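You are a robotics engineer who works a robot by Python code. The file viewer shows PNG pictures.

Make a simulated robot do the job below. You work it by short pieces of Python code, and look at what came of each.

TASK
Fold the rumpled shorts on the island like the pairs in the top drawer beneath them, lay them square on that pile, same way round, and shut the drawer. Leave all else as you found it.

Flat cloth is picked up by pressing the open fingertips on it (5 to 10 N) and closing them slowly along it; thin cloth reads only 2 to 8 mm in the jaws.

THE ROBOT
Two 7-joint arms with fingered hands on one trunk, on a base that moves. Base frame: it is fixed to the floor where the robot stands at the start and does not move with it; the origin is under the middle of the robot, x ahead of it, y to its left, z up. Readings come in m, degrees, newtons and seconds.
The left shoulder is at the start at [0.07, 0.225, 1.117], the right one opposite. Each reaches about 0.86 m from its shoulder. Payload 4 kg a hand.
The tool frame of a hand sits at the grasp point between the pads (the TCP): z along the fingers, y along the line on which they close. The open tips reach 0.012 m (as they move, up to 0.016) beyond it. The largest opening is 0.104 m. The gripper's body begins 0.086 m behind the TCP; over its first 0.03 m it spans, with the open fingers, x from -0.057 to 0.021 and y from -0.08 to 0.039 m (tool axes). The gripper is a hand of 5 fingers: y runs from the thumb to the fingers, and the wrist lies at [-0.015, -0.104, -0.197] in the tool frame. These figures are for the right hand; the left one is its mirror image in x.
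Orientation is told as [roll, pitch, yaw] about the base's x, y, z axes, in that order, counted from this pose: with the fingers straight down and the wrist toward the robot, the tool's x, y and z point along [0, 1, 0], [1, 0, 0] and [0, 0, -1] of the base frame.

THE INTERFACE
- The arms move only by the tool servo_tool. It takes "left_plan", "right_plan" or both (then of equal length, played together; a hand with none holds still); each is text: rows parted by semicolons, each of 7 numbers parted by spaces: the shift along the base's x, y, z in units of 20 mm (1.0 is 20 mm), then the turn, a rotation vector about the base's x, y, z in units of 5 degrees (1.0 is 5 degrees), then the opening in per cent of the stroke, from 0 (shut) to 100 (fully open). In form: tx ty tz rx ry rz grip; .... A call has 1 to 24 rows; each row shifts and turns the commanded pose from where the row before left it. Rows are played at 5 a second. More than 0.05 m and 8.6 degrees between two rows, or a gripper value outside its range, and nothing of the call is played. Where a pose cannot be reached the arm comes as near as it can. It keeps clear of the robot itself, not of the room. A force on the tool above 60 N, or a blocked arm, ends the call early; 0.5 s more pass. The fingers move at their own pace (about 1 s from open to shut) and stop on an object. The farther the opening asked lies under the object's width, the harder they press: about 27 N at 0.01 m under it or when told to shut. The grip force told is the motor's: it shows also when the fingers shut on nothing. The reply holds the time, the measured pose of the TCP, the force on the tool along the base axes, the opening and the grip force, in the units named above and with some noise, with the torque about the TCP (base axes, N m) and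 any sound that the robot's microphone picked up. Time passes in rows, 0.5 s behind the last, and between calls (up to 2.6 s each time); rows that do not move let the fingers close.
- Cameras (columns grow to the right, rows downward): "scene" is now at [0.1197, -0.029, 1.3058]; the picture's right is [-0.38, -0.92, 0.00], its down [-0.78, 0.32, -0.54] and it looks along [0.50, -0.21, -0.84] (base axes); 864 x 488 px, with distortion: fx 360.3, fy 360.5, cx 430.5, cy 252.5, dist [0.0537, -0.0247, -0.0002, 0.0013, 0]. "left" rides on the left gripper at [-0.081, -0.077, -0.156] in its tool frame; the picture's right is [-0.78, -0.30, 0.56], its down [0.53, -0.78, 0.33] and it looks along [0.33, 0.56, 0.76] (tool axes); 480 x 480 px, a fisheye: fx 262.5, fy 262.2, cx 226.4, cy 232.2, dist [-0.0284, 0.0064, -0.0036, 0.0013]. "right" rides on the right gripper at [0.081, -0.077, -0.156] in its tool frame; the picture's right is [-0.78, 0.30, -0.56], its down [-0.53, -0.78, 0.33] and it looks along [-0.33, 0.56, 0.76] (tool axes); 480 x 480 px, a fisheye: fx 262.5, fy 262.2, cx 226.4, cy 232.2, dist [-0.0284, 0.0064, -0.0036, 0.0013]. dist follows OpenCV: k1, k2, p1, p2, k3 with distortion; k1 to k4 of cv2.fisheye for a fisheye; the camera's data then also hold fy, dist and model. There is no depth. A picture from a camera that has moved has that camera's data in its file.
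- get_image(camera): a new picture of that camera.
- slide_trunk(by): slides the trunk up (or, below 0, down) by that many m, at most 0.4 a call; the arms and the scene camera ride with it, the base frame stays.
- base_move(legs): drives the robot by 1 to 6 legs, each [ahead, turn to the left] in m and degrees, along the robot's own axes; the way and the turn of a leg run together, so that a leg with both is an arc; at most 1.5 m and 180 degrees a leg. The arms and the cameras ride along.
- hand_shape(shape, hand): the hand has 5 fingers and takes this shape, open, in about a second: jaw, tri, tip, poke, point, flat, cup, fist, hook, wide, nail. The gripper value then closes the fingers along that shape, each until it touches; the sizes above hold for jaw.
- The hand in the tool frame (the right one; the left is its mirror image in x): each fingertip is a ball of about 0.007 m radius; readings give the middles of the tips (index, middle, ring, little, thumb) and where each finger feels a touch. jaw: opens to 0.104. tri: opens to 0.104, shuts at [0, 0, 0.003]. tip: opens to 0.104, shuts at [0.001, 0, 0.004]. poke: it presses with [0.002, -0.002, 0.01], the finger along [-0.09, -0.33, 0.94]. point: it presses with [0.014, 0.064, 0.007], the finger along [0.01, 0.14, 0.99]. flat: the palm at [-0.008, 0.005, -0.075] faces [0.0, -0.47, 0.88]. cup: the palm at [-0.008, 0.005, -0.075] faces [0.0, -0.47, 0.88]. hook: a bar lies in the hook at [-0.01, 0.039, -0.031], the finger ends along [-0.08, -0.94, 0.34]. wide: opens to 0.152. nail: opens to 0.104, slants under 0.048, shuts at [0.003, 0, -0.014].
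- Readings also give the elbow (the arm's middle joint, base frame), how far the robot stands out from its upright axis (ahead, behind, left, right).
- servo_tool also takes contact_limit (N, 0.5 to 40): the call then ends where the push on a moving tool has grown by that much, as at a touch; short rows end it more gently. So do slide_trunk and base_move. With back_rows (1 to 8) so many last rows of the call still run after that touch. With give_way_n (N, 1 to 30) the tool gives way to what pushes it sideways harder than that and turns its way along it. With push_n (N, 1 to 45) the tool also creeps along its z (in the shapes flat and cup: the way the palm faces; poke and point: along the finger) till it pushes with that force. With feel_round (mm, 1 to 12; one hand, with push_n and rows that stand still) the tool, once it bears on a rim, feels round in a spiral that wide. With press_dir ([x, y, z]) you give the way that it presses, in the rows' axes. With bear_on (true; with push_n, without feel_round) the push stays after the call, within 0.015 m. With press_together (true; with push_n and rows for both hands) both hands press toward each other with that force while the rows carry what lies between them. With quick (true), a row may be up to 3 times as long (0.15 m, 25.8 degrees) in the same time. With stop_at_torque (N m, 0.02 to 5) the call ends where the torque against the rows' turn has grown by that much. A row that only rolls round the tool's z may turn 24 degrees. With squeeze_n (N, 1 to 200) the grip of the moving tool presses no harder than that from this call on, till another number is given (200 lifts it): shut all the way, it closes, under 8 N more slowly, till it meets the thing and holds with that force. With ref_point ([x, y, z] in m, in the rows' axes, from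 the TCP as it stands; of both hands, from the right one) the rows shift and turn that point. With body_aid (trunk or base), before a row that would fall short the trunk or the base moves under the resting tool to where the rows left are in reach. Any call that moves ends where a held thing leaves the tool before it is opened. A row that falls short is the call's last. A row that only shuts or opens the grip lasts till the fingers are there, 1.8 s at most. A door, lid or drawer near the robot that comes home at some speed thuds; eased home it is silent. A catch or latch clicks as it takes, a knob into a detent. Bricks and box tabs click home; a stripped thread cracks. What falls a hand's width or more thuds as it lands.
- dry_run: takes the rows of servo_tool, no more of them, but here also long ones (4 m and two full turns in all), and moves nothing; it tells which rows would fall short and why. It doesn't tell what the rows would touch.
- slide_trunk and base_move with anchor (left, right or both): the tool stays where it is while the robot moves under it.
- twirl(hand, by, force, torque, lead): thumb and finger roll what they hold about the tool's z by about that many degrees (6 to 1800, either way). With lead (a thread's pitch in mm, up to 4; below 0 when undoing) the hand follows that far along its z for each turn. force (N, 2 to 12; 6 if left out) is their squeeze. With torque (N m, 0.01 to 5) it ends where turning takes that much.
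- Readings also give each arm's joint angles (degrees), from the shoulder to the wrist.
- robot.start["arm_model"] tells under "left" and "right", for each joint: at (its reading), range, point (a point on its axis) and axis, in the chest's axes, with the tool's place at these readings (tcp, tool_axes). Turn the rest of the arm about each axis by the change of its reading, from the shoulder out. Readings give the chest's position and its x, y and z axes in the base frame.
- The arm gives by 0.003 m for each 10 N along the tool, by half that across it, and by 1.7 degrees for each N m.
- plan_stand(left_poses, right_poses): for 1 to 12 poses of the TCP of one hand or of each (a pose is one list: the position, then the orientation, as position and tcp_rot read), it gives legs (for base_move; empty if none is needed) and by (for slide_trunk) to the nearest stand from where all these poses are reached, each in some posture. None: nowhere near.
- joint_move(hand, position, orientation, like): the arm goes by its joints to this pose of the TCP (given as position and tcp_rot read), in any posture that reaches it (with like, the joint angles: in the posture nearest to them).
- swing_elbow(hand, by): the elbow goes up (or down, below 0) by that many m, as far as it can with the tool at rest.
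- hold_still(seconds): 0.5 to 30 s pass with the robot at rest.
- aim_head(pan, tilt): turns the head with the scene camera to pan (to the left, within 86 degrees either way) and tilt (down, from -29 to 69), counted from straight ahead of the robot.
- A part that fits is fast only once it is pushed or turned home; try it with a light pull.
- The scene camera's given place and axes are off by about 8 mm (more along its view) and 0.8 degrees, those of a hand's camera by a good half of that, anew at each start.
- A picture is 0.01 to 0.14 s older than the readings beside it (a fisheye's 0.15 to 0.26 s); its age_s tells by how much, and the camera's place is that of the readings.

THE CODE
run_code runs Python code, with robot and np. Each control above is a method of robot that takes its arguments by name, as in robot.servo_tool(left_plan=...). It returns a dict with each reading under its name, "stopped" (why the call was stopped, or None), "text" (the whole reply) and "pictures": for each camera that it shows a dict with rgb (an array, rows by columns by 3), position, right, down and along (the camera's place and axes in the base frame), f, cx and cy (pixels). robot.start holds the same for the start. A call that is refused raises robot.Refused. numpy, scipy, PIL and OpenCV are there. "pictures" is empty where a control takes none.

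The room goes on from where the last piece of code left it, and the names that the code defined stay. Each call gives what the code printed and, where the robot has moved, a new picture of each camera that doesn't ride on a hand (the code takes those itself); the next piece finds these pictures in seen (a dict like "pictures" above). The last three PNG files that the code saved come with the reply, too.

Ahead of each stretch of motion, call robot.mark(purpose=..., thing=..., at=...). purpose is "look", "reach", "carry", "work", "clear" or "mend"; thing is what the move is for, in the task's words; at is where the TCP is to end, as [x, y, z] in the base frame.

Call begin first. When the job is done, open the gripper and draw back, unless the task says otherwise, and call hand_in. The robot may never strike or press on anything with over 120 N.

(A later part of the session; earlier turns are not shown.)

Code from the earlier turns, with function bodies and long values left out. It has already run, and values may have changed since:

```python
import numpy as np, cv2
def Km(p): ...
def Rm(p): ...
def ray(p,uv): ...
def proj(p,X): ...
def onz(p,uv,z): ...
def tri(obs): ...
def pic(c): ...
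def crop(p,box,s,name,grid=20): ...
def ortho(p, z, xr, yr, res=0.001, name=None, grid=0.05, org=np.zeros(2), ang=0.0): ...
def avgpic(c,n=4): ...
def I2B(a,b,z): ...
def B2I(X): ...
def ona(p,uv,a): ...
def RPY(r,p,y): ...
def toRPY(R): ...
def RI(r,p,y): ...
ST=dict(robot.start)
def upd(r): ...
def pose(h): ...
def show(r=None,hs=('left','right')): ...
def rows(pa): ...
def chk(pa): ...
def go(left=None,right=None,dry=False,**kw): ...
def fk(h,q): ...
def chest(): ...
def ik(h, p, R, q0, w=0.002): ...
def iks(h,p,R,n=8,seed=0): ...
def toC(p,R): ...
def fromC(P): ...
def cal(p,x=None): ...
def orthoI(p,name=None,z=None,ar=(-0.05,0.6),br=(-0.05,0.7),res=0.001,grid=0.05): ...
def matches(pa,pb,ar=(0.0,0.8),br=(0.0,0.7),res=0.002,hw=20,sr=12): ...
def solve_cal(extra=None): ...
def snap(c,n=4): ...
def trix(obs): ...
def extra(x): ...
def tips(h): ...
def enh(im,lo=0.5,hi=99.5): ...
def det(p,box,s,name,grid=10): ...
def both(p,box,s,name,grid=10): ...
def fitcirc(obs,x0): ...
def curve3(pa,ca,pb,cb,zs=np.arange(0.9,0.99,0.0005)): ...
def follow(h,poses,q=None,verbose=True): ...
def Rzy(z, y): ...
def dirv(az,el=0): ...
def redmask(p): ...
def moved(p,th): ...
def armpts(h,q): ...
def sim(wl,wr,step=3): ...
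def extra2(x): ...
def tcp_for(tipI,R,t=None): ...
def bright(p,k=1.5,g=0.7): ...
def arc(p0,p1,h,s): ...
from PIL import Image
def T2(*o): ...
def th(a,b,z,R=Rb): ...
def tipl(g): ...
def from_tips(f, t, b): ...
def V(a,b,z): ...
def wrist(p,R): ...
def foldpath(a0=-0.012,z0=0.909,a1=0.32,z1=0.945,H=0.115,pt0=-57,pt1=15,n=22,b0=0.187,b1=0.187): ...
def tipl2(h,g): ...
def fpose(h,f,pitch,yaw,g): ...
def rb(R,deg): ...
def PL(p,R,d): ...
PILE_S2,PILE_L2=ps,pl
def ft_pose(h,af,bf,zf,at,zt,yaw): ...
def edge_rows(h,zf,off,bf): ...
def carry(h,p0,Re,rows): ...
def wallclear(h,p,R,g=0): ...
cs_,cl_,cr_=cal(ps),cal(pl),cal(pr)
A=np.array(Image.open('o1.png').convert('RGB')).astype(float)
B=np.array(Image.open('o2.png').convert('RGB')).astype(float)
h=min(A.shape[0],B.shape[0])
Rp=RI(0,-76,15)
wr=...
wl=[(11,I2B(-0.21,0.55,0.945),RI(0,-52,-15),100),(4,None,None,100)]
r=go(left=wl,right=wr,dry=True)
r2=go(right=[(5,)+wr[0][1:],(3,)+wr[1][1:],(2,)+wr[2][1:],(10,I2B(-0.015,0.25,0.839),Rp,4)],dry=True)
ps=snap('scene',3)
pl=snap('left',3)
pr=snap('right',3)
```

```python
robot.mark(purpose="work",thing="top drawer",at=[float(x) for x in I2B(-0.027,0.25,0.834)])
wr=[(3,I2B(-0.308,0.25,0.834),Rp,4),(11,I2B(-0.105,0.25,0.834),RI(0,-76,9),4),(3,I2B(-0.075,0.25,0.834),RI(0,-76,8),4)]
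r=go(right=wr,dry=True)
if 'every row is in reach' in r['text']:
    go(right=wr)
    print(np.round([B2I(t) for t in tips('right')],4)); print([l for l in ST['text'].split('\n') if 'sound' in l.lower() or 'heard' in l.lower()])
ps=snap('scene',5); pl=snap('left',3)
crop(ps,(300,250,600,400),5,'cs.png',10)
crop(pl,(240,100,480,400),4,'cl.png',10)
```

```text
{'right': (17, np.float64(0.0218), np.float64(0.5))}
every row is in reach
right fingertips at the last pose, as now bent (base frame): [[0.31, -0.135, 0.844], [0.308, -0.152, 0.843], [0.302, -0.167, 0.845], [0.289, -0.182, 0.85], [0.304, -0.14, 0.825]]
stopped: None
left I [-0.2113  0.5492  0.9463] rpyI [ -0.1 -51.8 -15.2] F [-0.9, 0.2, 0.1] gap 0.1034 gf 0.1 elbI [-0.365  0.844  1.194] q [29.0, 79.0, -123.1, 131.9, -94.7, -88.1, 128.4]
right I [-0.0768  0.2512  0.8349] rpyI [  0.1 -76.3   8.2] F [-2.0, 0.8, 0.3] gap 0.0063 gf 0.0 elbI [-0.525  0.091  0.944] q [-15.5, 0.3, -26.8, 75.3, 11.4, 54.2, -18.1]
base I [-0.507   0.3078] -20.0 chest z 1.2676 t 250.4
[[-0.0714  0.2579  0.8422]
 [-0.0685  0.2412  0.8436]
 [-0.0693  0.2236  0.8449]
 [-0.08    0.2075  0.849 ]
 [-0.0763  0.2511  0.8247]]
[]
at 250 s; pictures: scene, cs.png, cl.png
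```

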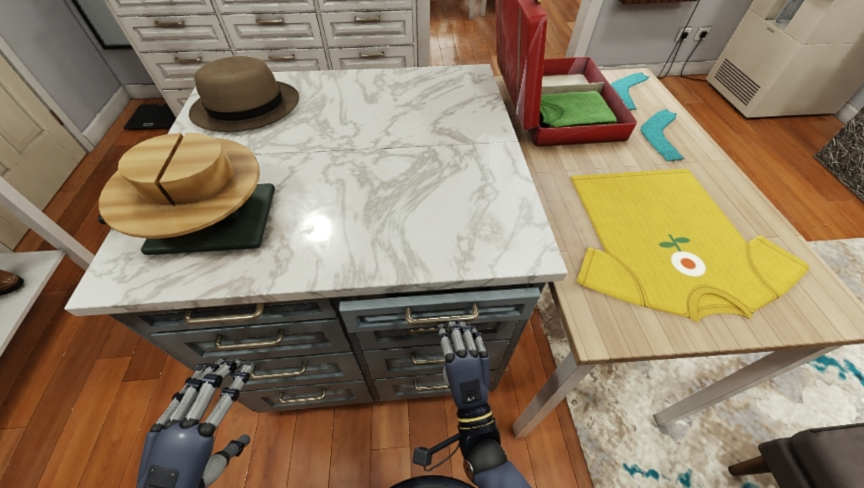

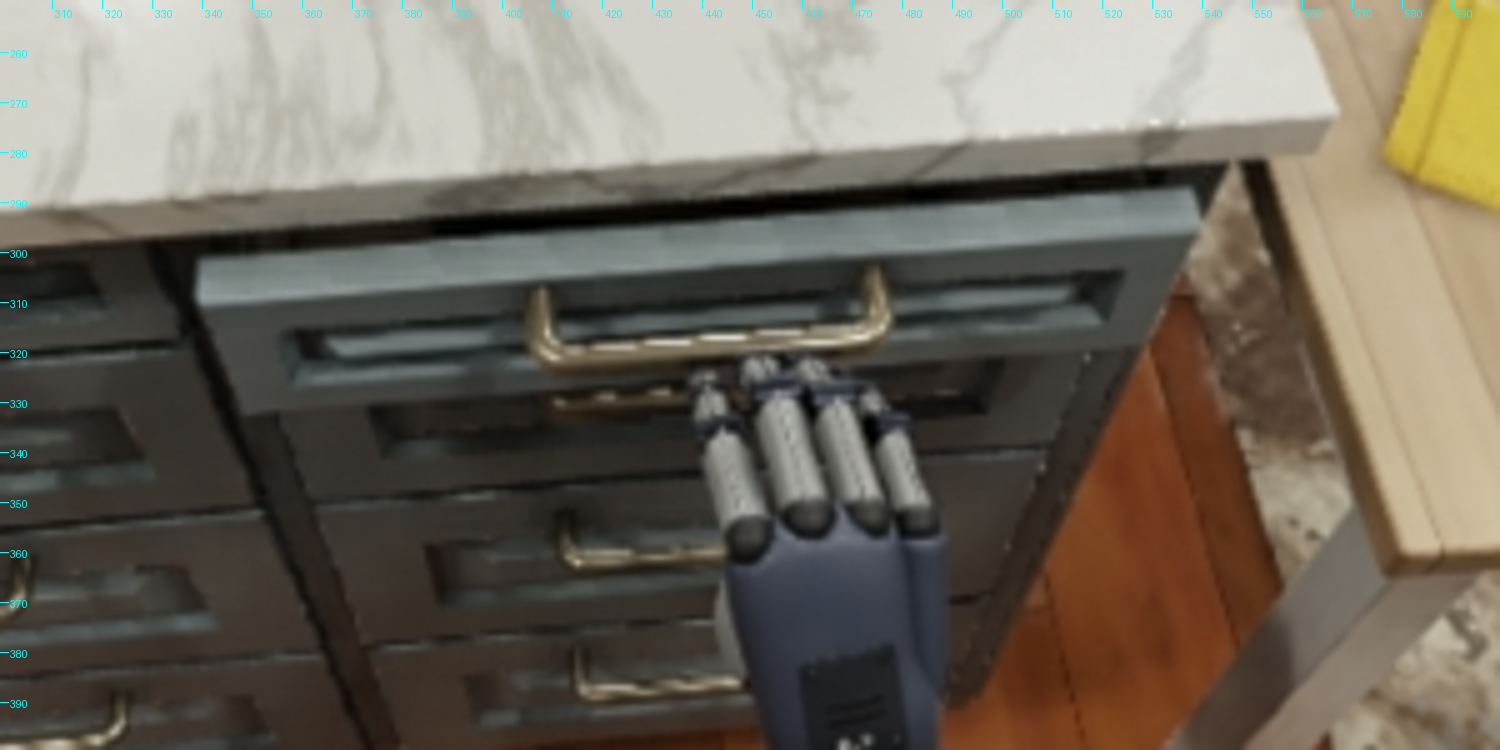

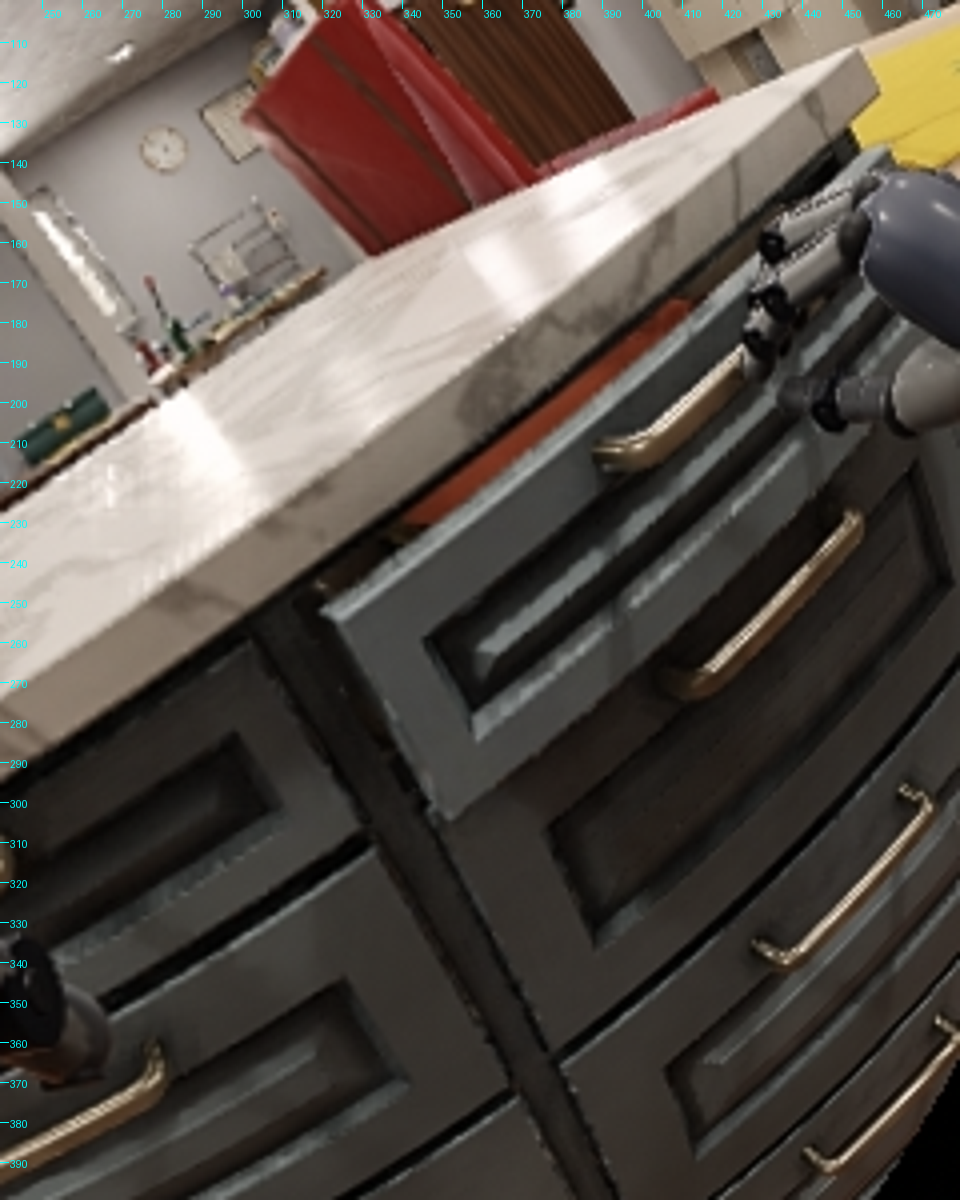

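```python
go(right=[(8,I2B(-0.022,0.251,0.834),RI(0,-76,8),4)],contact_limit=8)
print(np.round([B2I(t) for t in tips('right')],4)); print([l for l in ST['text'].split('\n') if 'sound' in l.lower() or 'heard' in l.lower()])
ps=snap('scene',5); pl=snap('left',3); pr=snap('right',3)
crop(ps,(200,250,600,400),4,'cs.png',10)
crop(pl,(240,100,480,400),4,'cl.png',10)
Image.fromarray(pr['rgb']).resize((960,960),Image.LANCZOS).save('r.png')
```

```text
stopped: stopped in row 8 (right hand): the force on the tool changed by as much as was asked; the commanded pose now lies on the row's line, as far along as the tool got
left I [-0.2105  0.5492  0.9461] rpyI [ -0.1 -51.9 -15.1] F [-0.9, -0.3, -0.1] gap 0.1034 gf 0.0 elbI [-0.365  0.844  1.194] q [29.0, 79.0, -123.1, 131.9, -94.7, -88.1, 128.4]
right I [-0.0369  0.2502  0.836 ] rpyI [  0.4 -75.8   7.4] F [-3.4, 2.1, -1.0] gap 0.0055 gf 0.1 elbI [-0.493  0.096  0.939] q [-10.1, -1.4, -25.6, 71.3, 11.9, 52.1, -17.4]
base I [-0.5069  0.3078] -20.0 chest z 1.2686 t 252.9
[[-0.0314  0.2569  0.8433]
 [-0.0298  0.2395  0.8444]
 [-0.0305  0.2226  0.8456]
 [-0.0403  0.2065  0.8501]
 [-0.0365  0.25    0.8258]]
['heard: thud']
at 253 s; pictures: scene, cs.png, cl.png, r.png
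```

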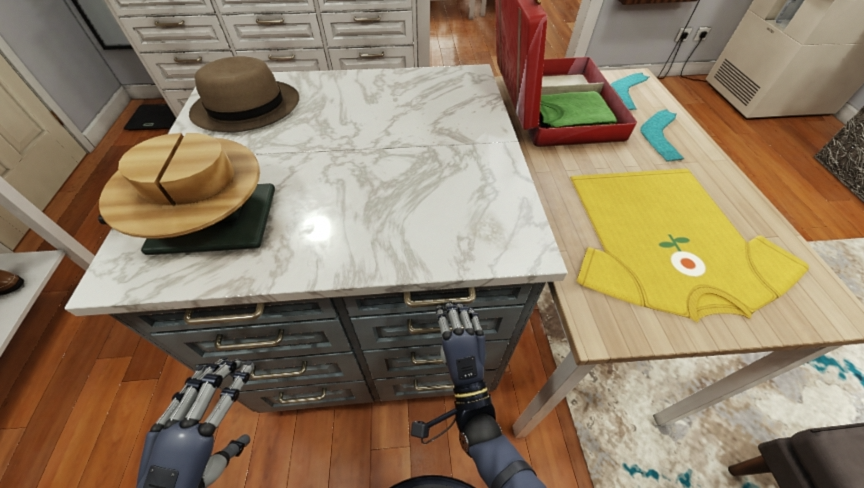

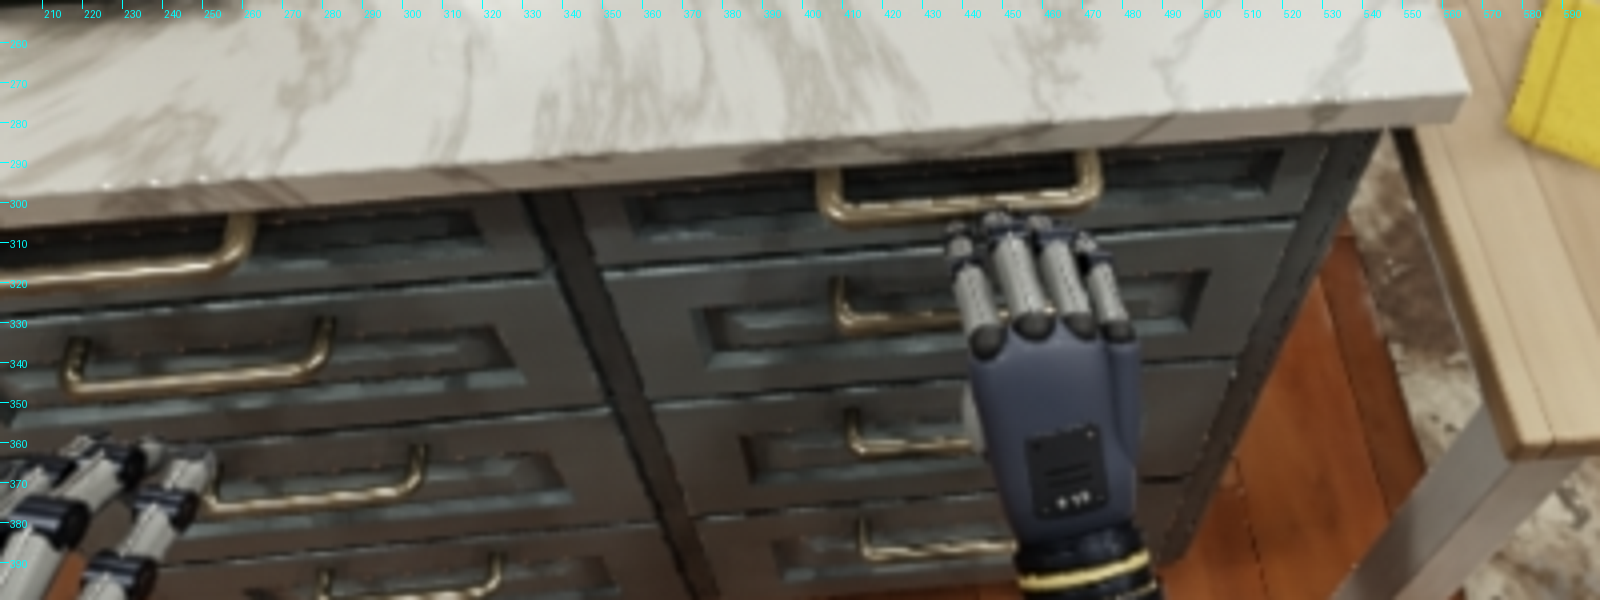

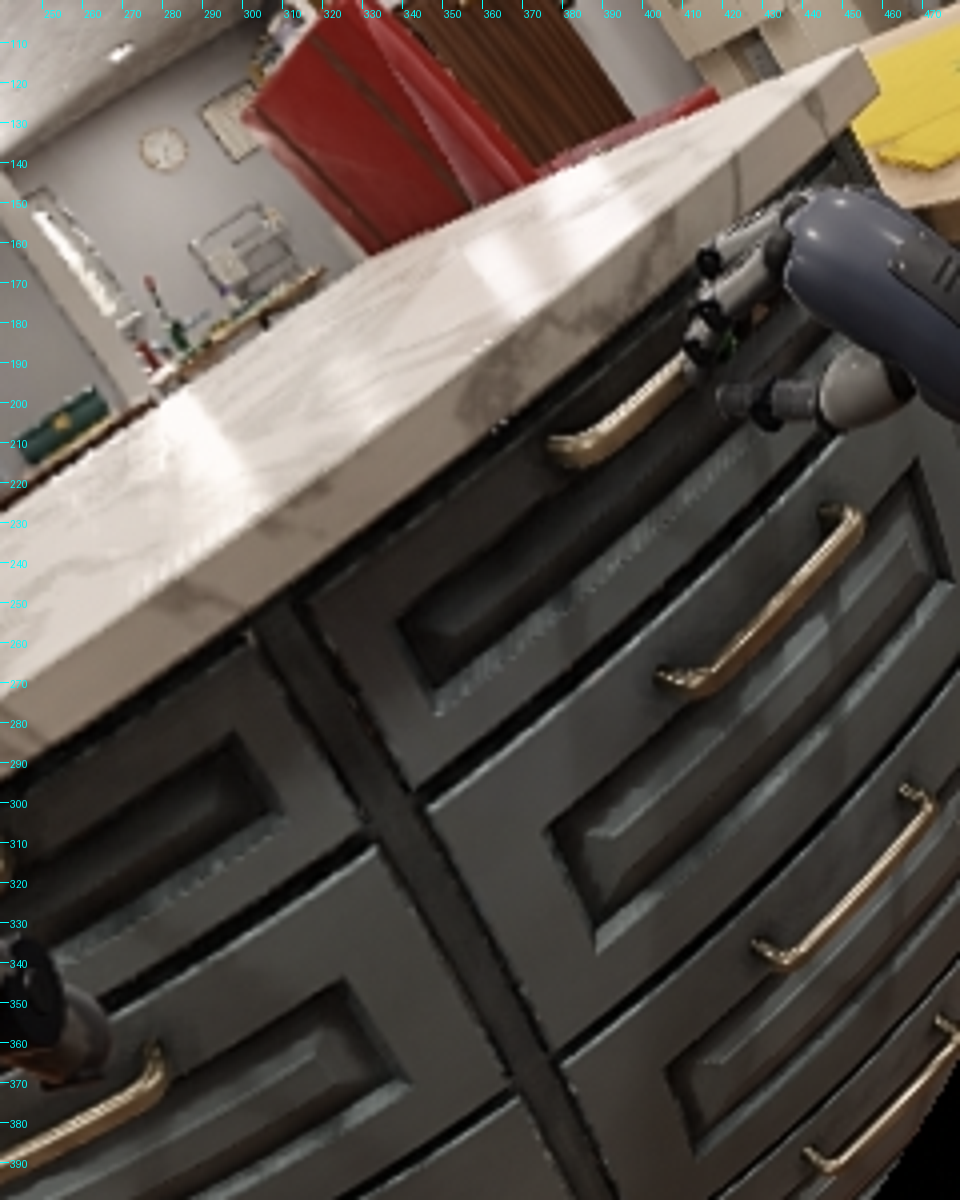

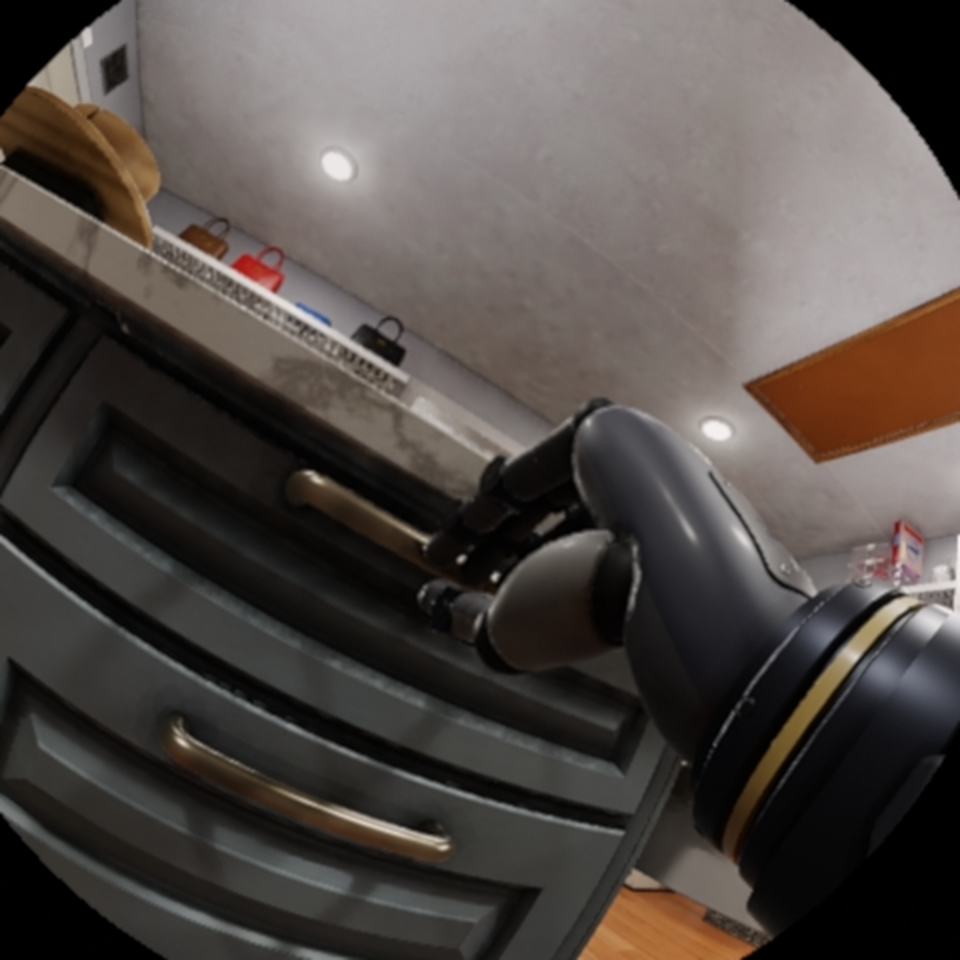

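```python
tgt=I2B(-0.21,0.12,0.92)
wr=[(3,I2B(-0.08,0.243,0.838),RI(0,-75,8),10),(8,tgt,RI(0,-58,14),100)]
r=go(right=wr,dry=True)
if 'every row is in reach' in r['text']:
    robot.mark(purpose="clear",thing="top drawer",at=[float(x) for x in tgt])
    go(right=wr)
    print([l for l in ST['text'].split('\n') if 'heard' in l.lower()])
ps=snap('scene',6); pl=snap('left',4)
cs_,cl_=cal(ps),cal(pl)
crop(ps,(170,250,580,400),4,'cs.png',10)
crop(pl,(240,100,480,400),4,'cl.png',10)
S_=robot.start['pictures']['scene']
Image.fromarray(np.vstack([S_['rgb'],ps['rgb']])).resize((1296,1464),Image.LANCZOS).save('cmp.png')
print('right top bar',np.round(B2I(onz(cs_,(440,300.5),0.839)),4),'left top bar',np.round(B2I(onz(cs_,(225,318.3),0.839)),4))
```

```text
{'right': (11, np.float64(0.0338), np.float64(2.3))}
every row is in reach
right fingertips at the last pose, as now bent (base frame): [[0.149, -0.226, 0.924], [0.149, -0.243, 0.924], [0.146, -0.26, 0.927], [0.137, -0.274, 0.935], [0.138, -0.232, 0.909]]
stopped: None
left I [-0.2102  0.549   0.946 ] rpyI [ -0.1 -51.9 -15. ] F [0.6, 0.4, -0.5] gap 0.1034 gf 0.0 elbI [-0.365  0.844  1.194] q [29.0, 79.0, -123.1, 131.9, -94.7, -88.1, 128.5]
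right I [-0.2068  0.1199  0.9181] rpyI [ -0.1 -58.   14.3] F [0.3, 0.7, 0.1] gap 0.0952 gf 0.0 elbI [-0.688 -0.043  1.064] q [-50.8, 25.6, -11.4, 123.7, 19.7, 26.7, -11.8]
base I [-0.507   0.3078] -20.0 chest z 1.2686 t 255.6
[]
right top bar [[-0.0111  0.252   0.839 ]] left top bar [[-0.0126  0.6668  0.839 ]]
at 259 s; pictures: scene, cs.png, cl.png, cmp.png
```

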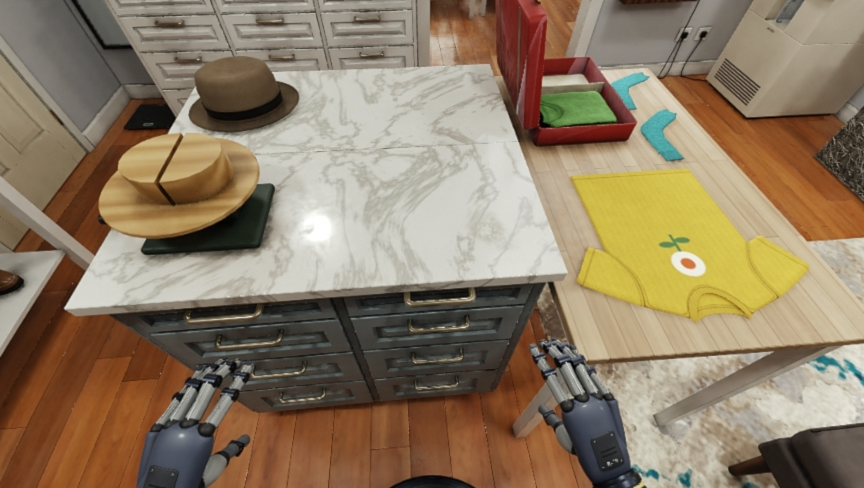

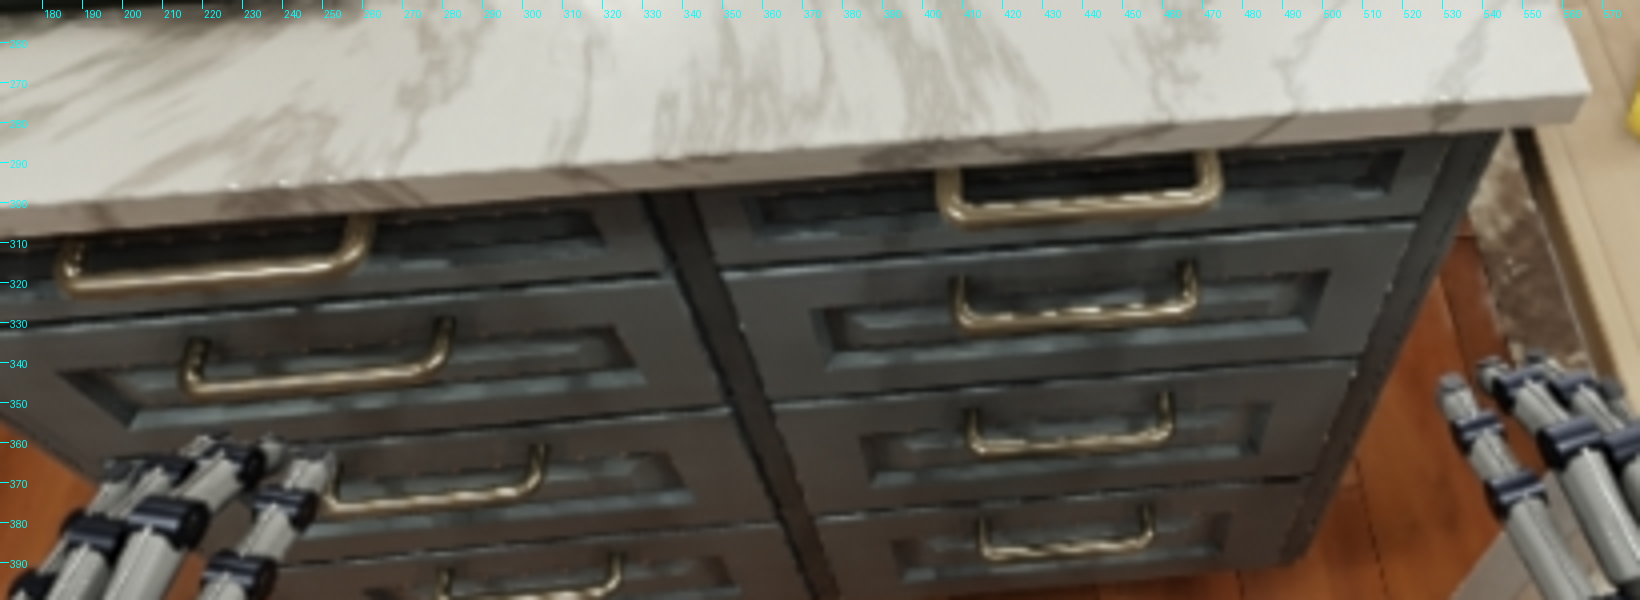

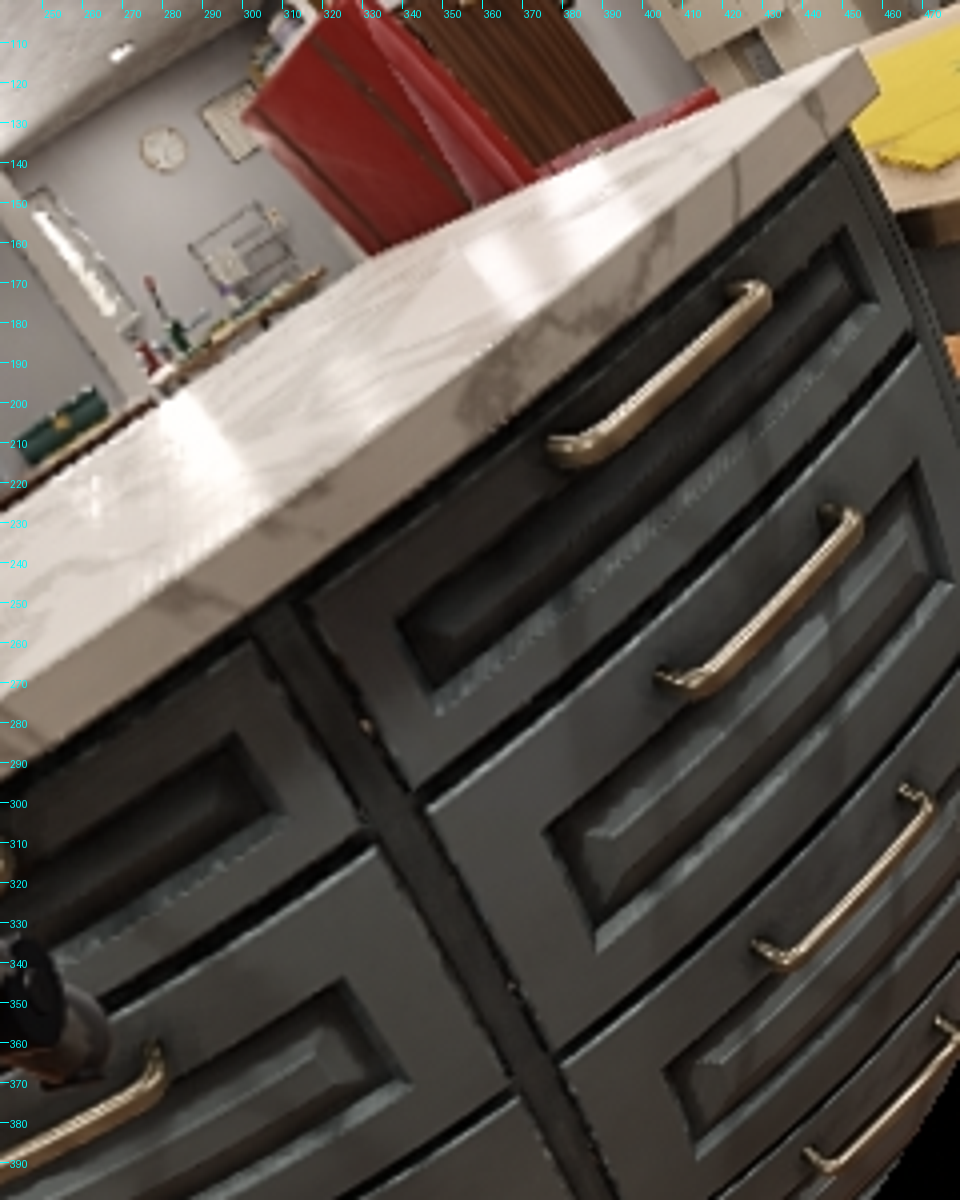

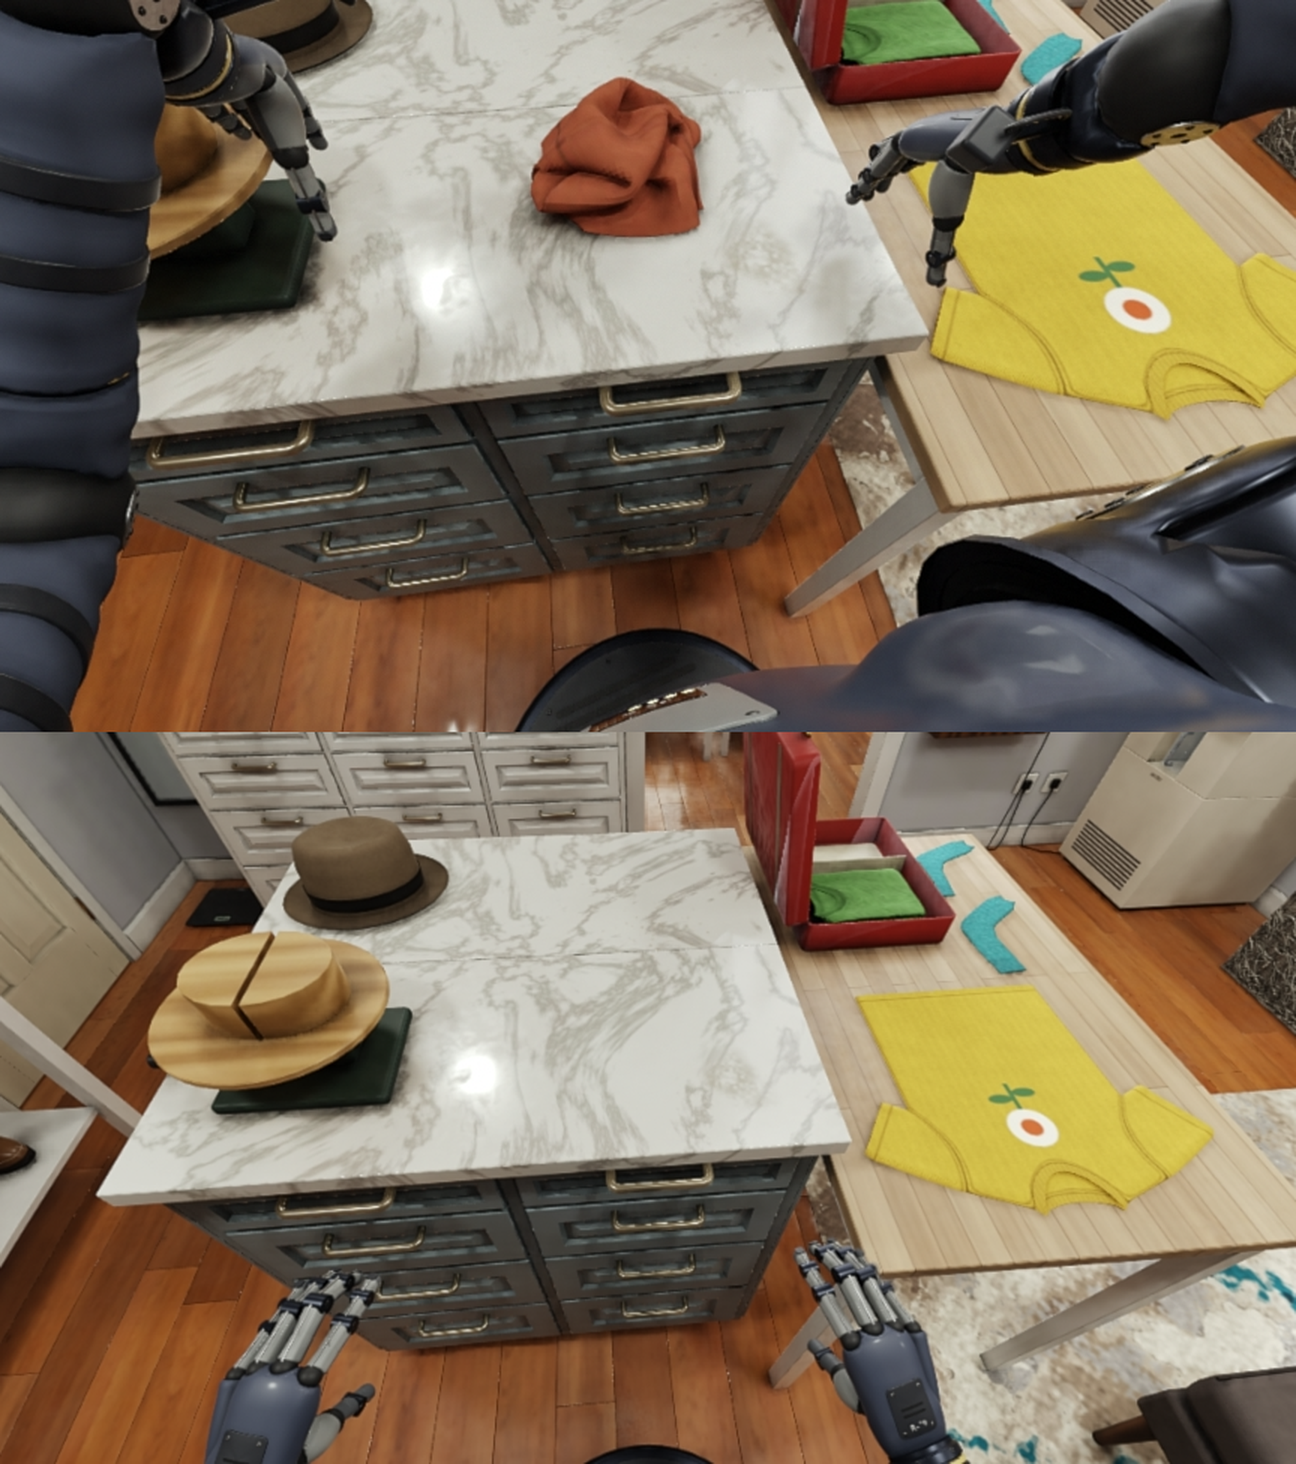

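Request:
hand_in()

```text
Handed in.
```

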